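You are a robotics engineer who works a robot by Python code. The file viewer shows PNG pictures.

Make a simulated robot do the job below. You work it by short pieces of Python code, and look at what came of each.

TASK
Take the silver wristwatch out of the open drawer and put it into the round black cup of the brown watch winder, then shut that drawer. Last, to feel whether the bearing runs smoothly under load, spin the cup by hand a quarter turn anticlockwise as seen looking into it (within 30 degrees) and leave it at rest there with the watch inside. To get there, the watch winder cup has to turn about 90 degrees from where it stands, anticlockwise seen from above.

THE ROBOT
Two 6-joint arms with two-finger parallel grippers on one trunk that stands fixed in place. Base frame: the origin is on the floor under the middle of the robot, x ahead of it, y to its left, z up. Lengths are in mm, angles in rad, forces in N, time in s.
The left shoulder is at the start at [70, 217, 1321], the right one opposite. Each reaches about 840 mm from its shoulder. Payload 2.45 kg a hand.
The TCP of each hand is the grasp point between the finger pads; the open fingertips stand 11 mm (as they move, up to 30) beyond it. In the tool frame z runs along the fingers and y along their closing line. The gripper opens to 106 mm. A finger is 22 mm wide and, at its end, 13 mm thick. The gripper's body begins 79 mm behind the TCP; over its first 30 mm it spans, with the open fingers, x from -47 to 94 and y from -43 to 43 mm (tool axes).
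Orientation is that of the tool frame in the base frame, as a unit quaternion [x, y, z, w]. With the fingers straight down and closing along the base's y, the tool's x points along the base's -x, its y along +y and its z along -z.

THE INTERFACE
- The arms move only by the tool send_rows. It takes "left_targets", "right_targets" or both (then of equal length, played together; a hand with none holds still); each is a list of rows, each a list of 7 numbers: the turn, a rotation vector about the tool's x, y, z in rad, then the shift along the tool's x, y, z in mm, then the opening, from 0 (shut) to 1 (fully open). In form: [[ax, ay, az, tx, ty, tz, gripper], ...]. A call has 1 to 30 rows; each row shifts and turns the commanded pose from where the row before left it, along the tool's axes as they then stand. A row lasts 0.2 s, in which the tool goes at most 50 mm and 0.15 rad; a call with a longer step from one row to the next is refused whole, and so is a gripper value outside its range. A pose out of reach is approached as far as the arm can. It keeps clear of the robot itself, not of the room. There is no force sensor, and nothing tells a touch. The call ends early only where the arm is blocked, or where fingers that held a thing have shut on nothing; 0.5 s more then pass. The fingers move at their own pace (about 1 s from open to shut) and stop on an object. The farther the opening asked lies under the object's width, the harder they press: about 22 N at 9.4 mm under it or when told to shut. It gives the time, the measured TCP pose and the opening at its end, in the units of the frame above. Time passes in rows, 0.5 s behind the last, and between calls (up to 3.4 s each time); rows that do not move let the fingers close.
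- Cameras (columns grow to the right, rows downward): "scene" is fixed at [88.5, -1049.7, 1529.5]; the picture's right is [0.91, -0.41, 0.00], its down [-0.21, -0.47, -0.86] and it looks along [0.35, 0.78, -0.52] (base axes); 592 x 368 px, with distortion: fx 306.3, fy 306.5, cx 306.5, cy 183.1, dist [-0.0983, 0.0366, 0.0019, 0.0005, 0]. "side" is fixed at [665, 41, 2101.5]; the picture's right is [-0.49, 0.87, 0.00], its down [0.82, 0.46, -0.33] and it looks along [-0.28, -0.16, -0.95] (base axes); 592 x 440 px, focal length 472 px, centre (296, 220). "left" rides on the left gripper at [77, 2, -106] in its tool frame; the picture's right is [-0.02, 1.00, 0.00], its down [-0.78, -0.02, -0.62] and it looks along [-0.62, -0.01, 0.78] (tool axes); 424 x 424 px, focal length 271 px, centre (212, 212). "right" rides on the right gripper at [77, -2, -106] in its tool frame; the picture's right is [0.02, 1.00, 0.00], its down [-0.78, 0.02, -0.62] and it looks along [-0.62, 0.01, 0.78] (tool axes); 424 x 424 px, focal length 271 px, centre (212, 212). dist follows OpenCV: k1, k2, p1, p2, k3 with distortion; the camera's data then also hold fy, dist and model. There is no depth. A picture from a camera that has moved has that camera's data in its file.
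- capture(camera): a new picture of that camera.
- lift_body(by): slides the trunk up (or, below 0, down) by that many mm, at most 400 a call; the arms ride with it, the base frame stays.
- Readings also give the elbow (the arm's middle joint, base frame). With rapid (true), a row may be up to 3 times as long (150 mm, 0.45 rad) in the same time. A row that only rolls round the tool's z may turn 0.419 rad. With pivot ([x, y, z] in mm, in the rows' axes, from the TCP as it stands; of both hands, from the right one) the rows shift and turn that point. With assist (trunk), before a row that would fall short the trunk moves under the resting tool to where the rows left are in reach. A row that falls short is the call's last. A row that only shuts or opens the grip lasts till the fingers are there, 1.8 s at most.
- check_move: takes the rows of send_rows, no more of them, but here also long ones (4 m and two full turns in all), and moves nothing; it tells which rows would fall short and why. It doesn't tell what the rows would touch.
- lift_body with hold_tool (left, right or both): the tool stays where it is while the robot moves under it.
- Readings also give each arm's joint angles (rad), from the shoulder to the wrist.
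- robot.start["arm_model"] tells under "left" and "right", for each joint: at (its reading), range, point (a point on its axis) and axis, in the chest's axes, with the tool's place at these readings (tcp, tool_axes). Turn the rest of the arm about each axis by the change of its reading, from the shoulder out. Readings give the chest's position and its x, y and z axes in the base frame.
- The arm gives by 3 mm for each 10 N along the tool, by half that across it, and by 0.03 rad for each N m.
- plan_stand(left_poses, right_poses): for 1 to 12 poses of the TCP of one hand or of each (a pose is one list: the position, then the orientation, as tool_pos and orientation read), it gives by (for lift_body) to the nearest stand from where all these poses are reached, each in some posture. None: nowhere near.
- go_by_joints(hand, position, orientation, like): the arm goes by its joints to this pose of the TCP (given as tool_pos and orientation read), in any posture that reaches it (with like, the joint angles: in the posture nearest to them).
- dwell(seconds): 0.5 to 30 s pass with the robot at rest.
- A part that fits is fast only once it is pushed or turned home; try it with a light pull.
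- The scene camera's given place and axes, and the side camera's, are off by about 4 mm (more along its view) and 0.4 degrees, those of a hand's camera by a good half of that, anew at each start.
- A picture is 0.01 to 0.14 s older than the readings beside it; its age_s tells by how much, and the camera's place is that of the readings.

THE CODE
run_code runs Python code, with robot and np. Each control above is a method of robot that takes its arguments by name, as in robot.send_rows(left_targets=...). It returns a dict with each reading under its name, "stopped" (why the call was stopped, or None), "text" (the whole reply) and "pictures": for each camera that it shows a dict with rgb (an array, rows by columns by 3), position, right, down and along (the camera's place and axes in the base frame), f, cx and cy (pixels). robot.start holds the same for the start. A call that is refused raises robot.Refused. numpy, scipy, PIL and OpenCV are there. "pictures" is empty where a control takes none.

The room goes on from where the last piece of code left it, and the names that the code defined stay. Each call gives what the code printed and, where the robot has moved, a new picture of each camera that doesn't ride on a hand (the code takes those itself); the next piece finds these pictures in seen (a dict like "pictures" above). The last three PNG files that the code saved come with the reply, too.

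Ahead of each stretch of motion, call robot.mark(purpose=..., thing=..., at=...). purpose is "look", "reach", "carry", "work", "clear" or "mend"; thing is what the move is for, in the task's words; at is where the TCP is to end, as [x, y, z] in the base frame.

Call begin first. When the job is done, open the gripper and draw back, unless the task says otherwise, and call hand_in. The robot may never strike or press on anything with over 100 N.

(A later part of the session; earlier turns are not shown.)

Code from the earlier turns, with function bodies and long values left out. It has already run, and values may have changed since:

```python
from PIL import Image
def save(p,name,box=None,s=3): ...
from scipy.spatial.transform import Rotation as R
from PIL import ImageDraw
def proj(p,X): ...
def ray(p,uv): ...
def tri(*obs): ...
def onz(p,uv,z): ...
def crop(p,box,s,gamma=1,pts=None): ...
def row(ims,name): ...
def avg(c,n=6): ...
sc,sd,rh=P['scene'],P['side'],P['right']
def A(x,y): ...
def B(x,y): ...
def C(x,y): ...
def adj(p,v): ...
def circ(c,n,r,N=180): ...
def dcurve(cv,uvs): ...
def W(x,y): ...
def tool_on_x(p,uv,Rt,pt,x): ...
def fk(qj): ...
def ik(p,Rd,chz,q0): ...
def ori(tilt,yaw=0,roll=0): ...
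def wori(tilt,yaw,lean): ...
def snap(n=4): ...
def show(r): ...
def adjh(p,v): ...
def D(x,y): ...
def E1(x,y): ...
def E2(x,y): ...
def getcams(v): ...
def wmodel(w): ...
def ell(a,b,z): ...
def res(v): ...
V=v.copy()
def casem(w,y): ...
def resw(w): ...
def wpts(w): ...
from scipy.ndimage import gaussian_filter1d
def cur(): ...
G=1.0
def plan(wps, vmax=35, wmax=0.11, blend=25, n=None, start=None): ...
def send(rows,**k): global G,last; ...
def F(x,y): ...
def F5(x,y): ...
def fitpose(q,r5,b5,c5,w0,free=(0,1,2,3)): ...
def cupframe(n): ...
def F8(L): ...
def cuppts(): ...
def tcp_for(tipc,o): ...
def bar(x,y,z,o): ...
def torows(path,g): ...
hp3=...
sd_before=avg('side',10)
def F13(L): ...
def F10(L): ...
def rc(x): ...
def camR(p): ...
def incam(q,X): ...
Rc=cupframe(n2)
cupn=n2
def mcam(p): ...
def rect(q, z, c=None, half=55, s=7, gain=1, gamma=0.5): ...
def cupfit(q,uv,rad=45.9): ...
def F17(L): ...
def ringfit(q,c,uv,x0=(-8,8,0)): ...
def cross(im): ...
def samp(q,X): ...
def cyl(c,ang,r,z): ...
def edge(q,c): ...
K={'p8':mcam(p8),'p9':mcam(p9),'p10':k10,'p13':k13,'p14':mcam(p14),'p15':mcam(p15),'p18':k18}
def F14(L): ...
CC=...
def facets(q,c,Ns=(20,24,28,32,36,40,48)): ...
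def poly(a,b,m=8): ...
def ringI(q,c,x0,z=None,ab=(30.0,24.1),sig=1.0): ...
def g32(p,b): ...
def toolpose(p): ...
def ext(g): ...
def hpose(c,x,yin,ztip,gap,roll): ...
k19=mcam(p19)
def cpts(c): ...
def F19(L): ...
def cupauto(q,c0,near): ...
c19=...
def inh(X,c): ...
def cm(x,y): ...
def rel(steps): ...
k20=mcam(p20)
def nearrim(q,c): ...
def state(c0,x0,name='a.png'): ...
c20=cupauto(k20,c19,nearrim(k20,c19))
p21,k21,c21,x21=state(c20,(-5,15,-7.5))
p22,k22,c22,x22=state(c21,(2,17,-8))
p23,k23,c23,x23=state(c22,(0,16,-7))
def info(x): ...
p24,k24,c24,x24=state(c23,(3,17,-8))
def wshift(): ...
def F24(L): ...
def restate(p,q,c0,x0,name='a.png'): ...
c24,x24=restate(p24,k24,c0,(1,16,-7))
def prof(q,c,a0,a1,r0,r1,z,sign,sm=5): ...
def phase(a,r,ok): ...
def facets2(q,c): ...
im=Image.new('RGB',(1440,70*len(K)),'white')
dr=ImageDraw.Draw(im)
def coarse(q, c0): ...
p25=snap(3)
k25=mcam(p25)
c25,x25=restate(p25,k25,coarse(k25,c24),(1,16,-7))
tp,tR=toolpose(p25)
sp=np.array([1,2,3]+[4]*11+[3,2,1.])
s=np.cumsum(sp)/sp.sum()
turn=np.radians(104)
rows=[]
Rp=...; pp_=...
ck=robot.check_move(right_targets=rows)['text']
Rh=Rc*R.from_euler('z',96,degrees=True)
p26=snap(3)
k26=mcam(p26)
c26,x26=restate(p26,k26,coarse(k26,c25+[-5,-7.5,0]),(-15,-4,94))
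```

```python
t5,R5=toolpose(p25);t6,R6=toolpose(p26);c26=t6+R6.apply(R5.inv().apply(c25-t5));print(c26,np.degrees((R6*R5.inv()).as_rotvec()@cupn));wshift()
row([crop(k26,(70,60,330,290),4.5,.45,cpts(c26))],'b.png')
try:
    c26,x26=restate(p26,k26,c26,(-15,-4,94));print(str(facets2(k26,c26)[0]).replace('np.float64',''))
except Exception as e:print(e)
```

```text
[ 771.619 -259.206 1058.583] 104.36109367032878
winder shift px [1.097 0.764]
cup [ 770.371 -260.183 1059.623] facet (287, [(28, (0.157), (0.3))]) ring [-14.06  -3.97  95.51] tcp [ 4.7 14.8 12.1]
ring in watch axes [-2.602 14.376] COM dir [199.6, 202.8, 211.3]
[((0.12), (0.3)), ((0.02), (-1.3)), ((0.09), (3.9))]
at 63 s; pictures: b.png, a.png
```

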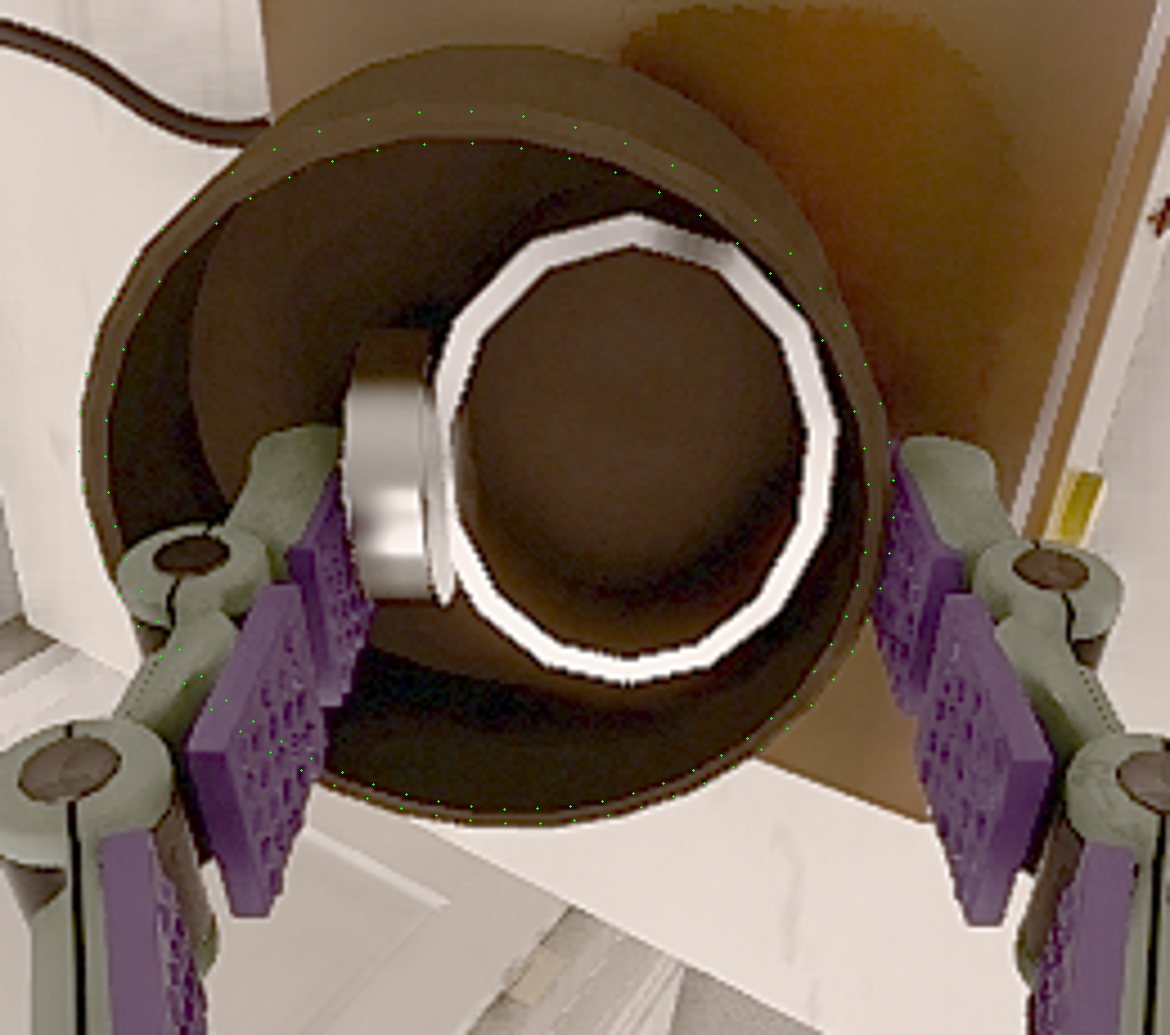

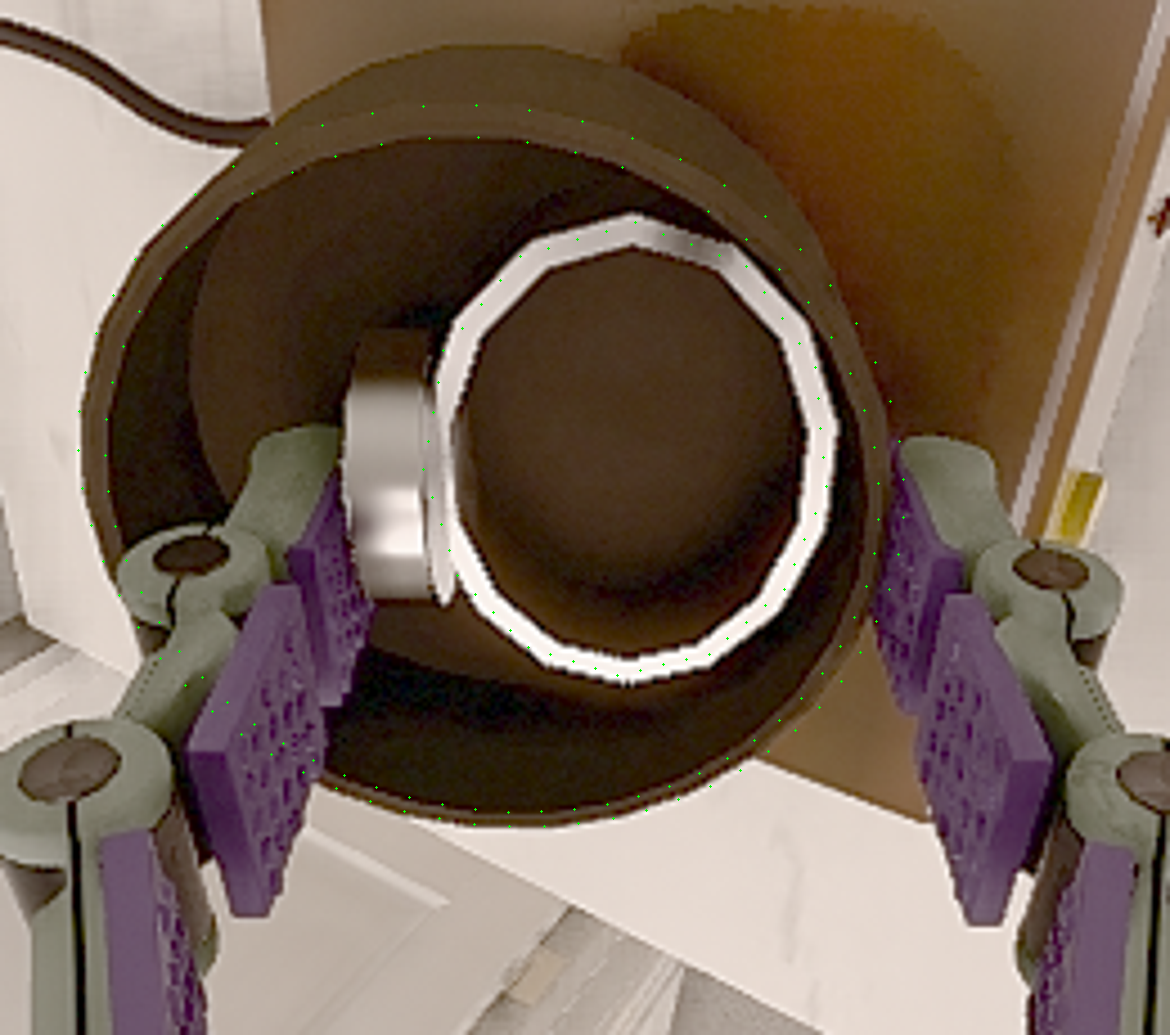

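```python
robot.mark(purpose='clear',thing='watch winder cup',at=[float(x) for x in cur()[0]])
send(rel([(0,0,0,g) for g in (62,65.2,68.4,71.6,76,76)]))
p27=snap(3);k27=mcam(p27);t7,R7=toolpose(p27);c27=t7+R7.apply(R6.inv().apply(c26-t6))
row([crop(k27,(70,60,330,290),4.5,.45,cpts(c27))],'a.png')
try:
    c27,x27=restate(p27,k27,c27,(-15,-1,85));print(str(facets2(k27,c27)[0]).replace('np.float64',''))
except Exception as e:print(e)
```

```text
None 65.1 [750.7, -257.2, 1066.0] [0.723, -0.644, 0.188, -0.162] gap 75.9 [0.908, 0.075, 0.0, 0.897, 0.065, -1.304, -1.735] [3.3, 0.5, 1370.7]
cup [ 770.794 -261.932 1059.848] facet (290, [(28, (0.093), (-6.0))]) ring [-14.25  -2.39  90.47] tcp [ 5.1 14.8 14.7]
ring in watch axes [-2.273 14.269] COM dir [193.0, 195.8, 203.8]
[((0.09), (-5.9)), ((0.13), (-3.6)), ((0.04), (-2.7))]
at 65 s; pictures: scene, side, a.png
```

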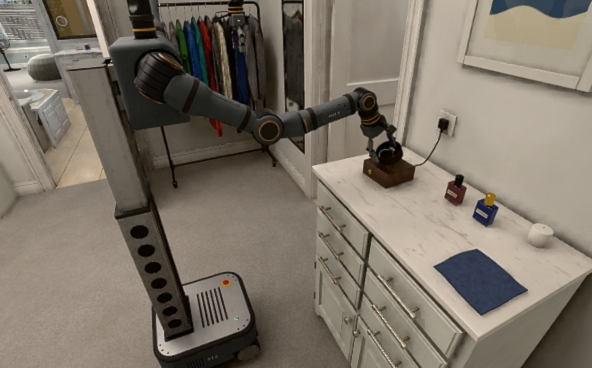

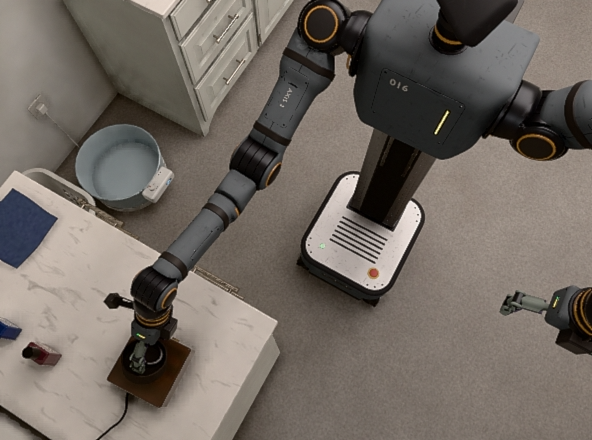

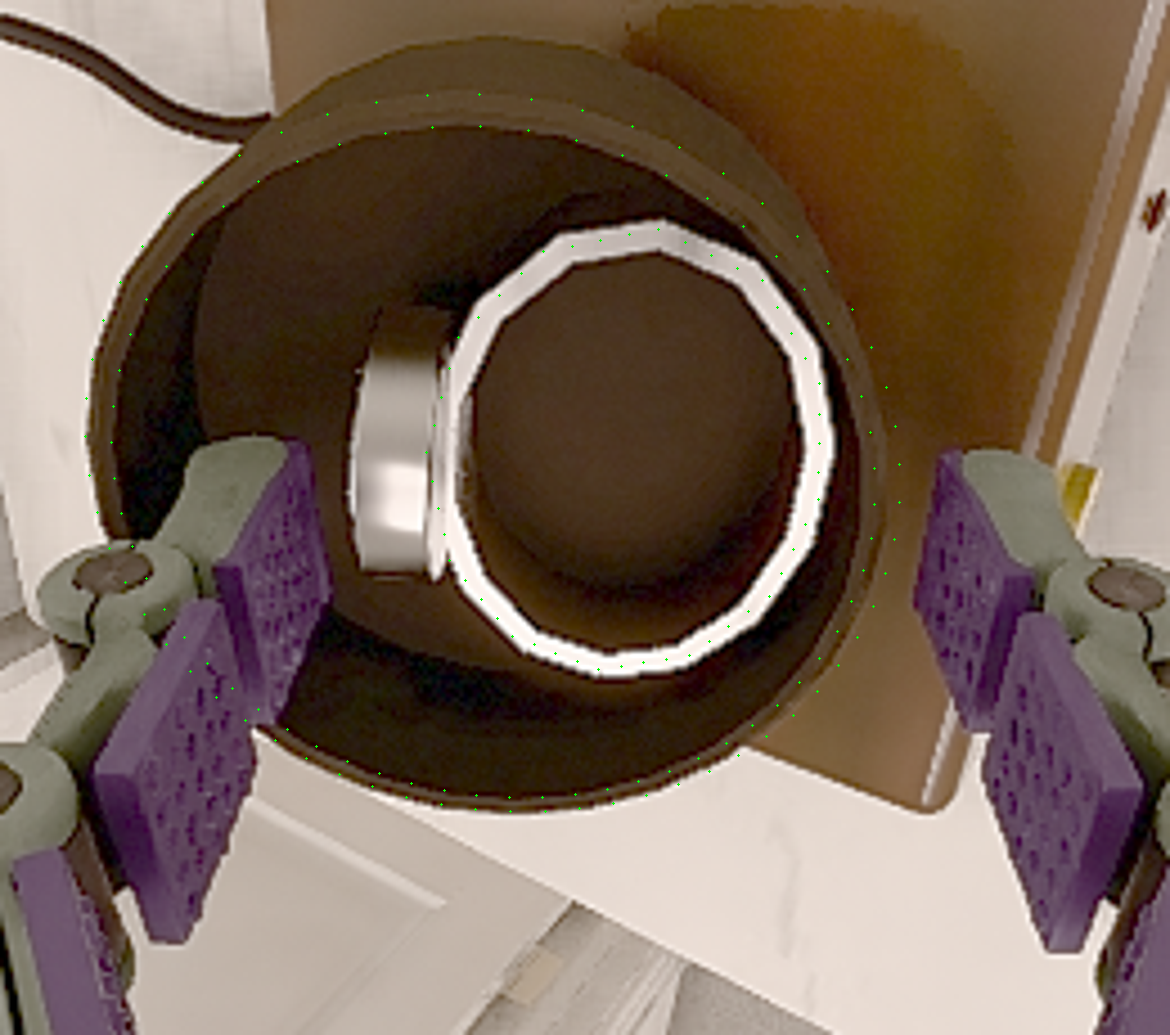

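```python
p0,R0=cur()
robot.mark(purpose='clear',thing='watch winder cup',at=[float(x) for x in p0+R0.apply([0,0,-130])])
send(rel([(0,0,8,76),(0,0,18,76),(0,0,30,76),(0,0,34,92),(0,0,26,106),(0,0,14,106)]))
p28=snap(3);sd8=avg('side',3)
last=robot.dwell(seconds=5)
p29=snap(3);sd9=avg('side',3);sc9=avg('scene',3)
for p in (p28,p29):
    q=mcam(p)
    try:
        c,x=restate(p,q,coarse(q,np.array([771.5,-258.5,1058.5])),(-15,-2,88),'t.png');print(str(facets2(q,c)[0]).replace('np.float64',''))
    except Exception as e:print(e)
wshift()
row([crop(p28,(110,0,270,160),5,.5),crop(p29,(110,0,270,160),5,.5)],'a.png')
row([crop(sd,(100,310,200,410),5,.6),crop(sd_before,(100,310,200,410),5,.6),crop(sd9,(100,310,200,410),5,.6)],'b.png')
row([crop(adj(sc9,V[0:6]),(280,100,592,368),4,1,hp3)],'c.png')
```

```text
None 66.9 [687.5, -257.7, 1179.3] [0.723, -0.645, 0.186, -0.163] gap 105.7 [0.834, 0.105, 0.0, 1.408, 0.094, -1.744, -1.703] [3.2, 0.4, 1370.7]
cup [ 771.759 -260.941 1062.05 ] facet (315, [(28, (0.064), (-5.4))]) ring [-14.87  -2.32  90.41] tcp [  3.9  17.9 143. ]
ring in watch axes [-2.214 14.886] COM dir [191.9, 194.4, 201.0]
[((0.1), (-5.3)), ((0.02), (-3.3)), ((0.11), (-4.5))]
cup [ 771.629 -260.886 1061.89 ] facet (304, [(28, (0.075), (-5.6))]) ring [-14.88  -2.33  90.57] tcp [  3.8  17.6 143.1]
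ring in watch axes [-2.182 14.902] COM dir [191.9, 194.3, 200.9]
[((0.09), (-5.5)), ((0.03), (-5.4)), ((0.09), (-4.6))]
winder shift px [1.123 0.796]
at 72 s; pictures: scene, side, a.png, b.png, c.png
```

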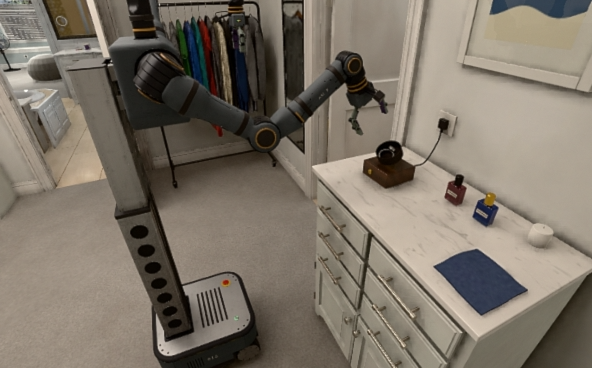

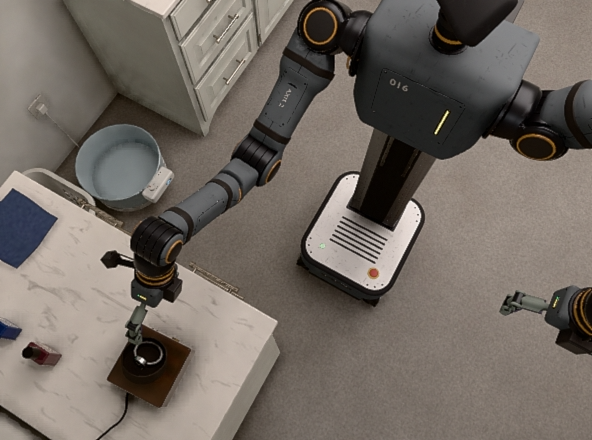

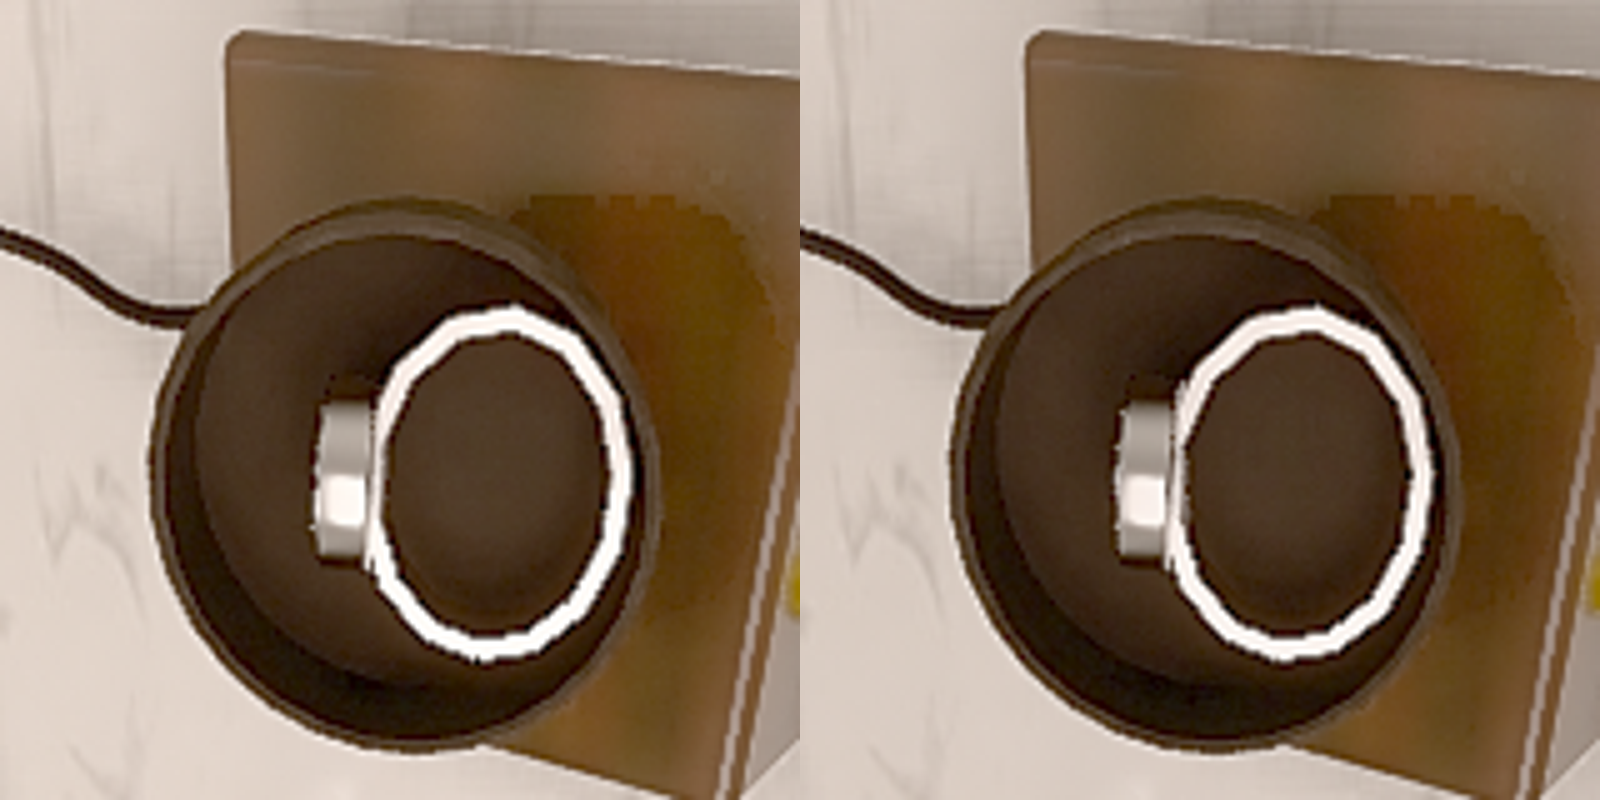

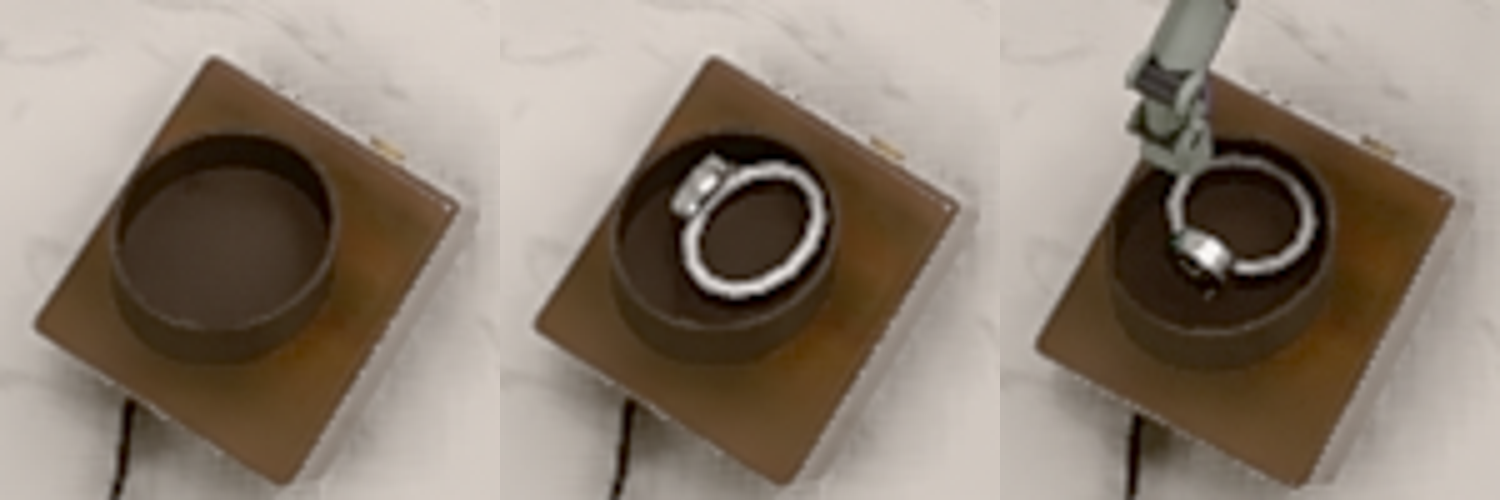

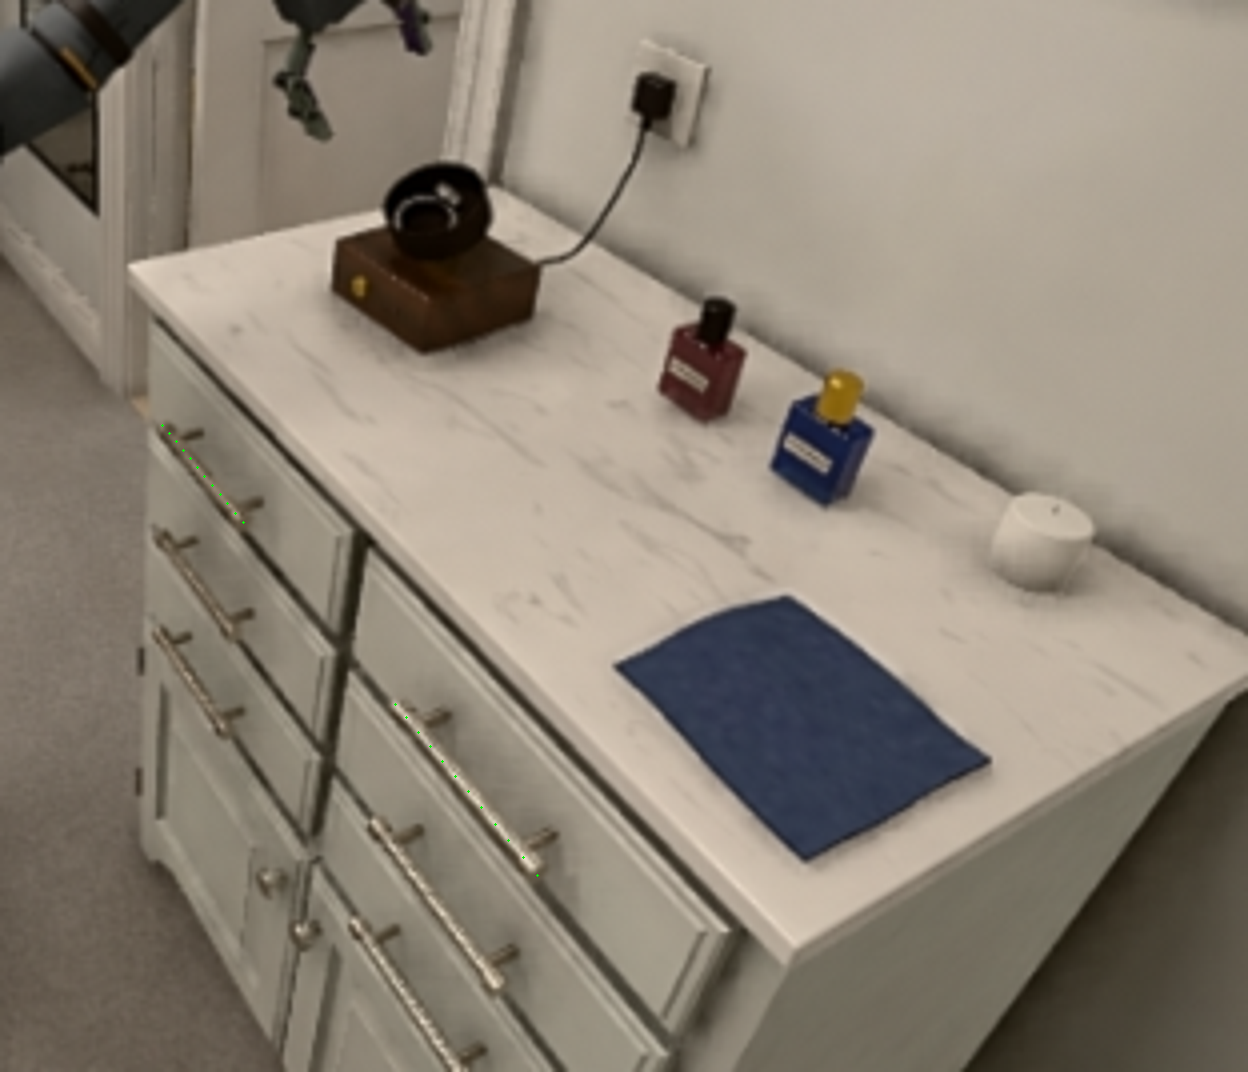

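Request:
hand_in()

```text
Handed in.
```

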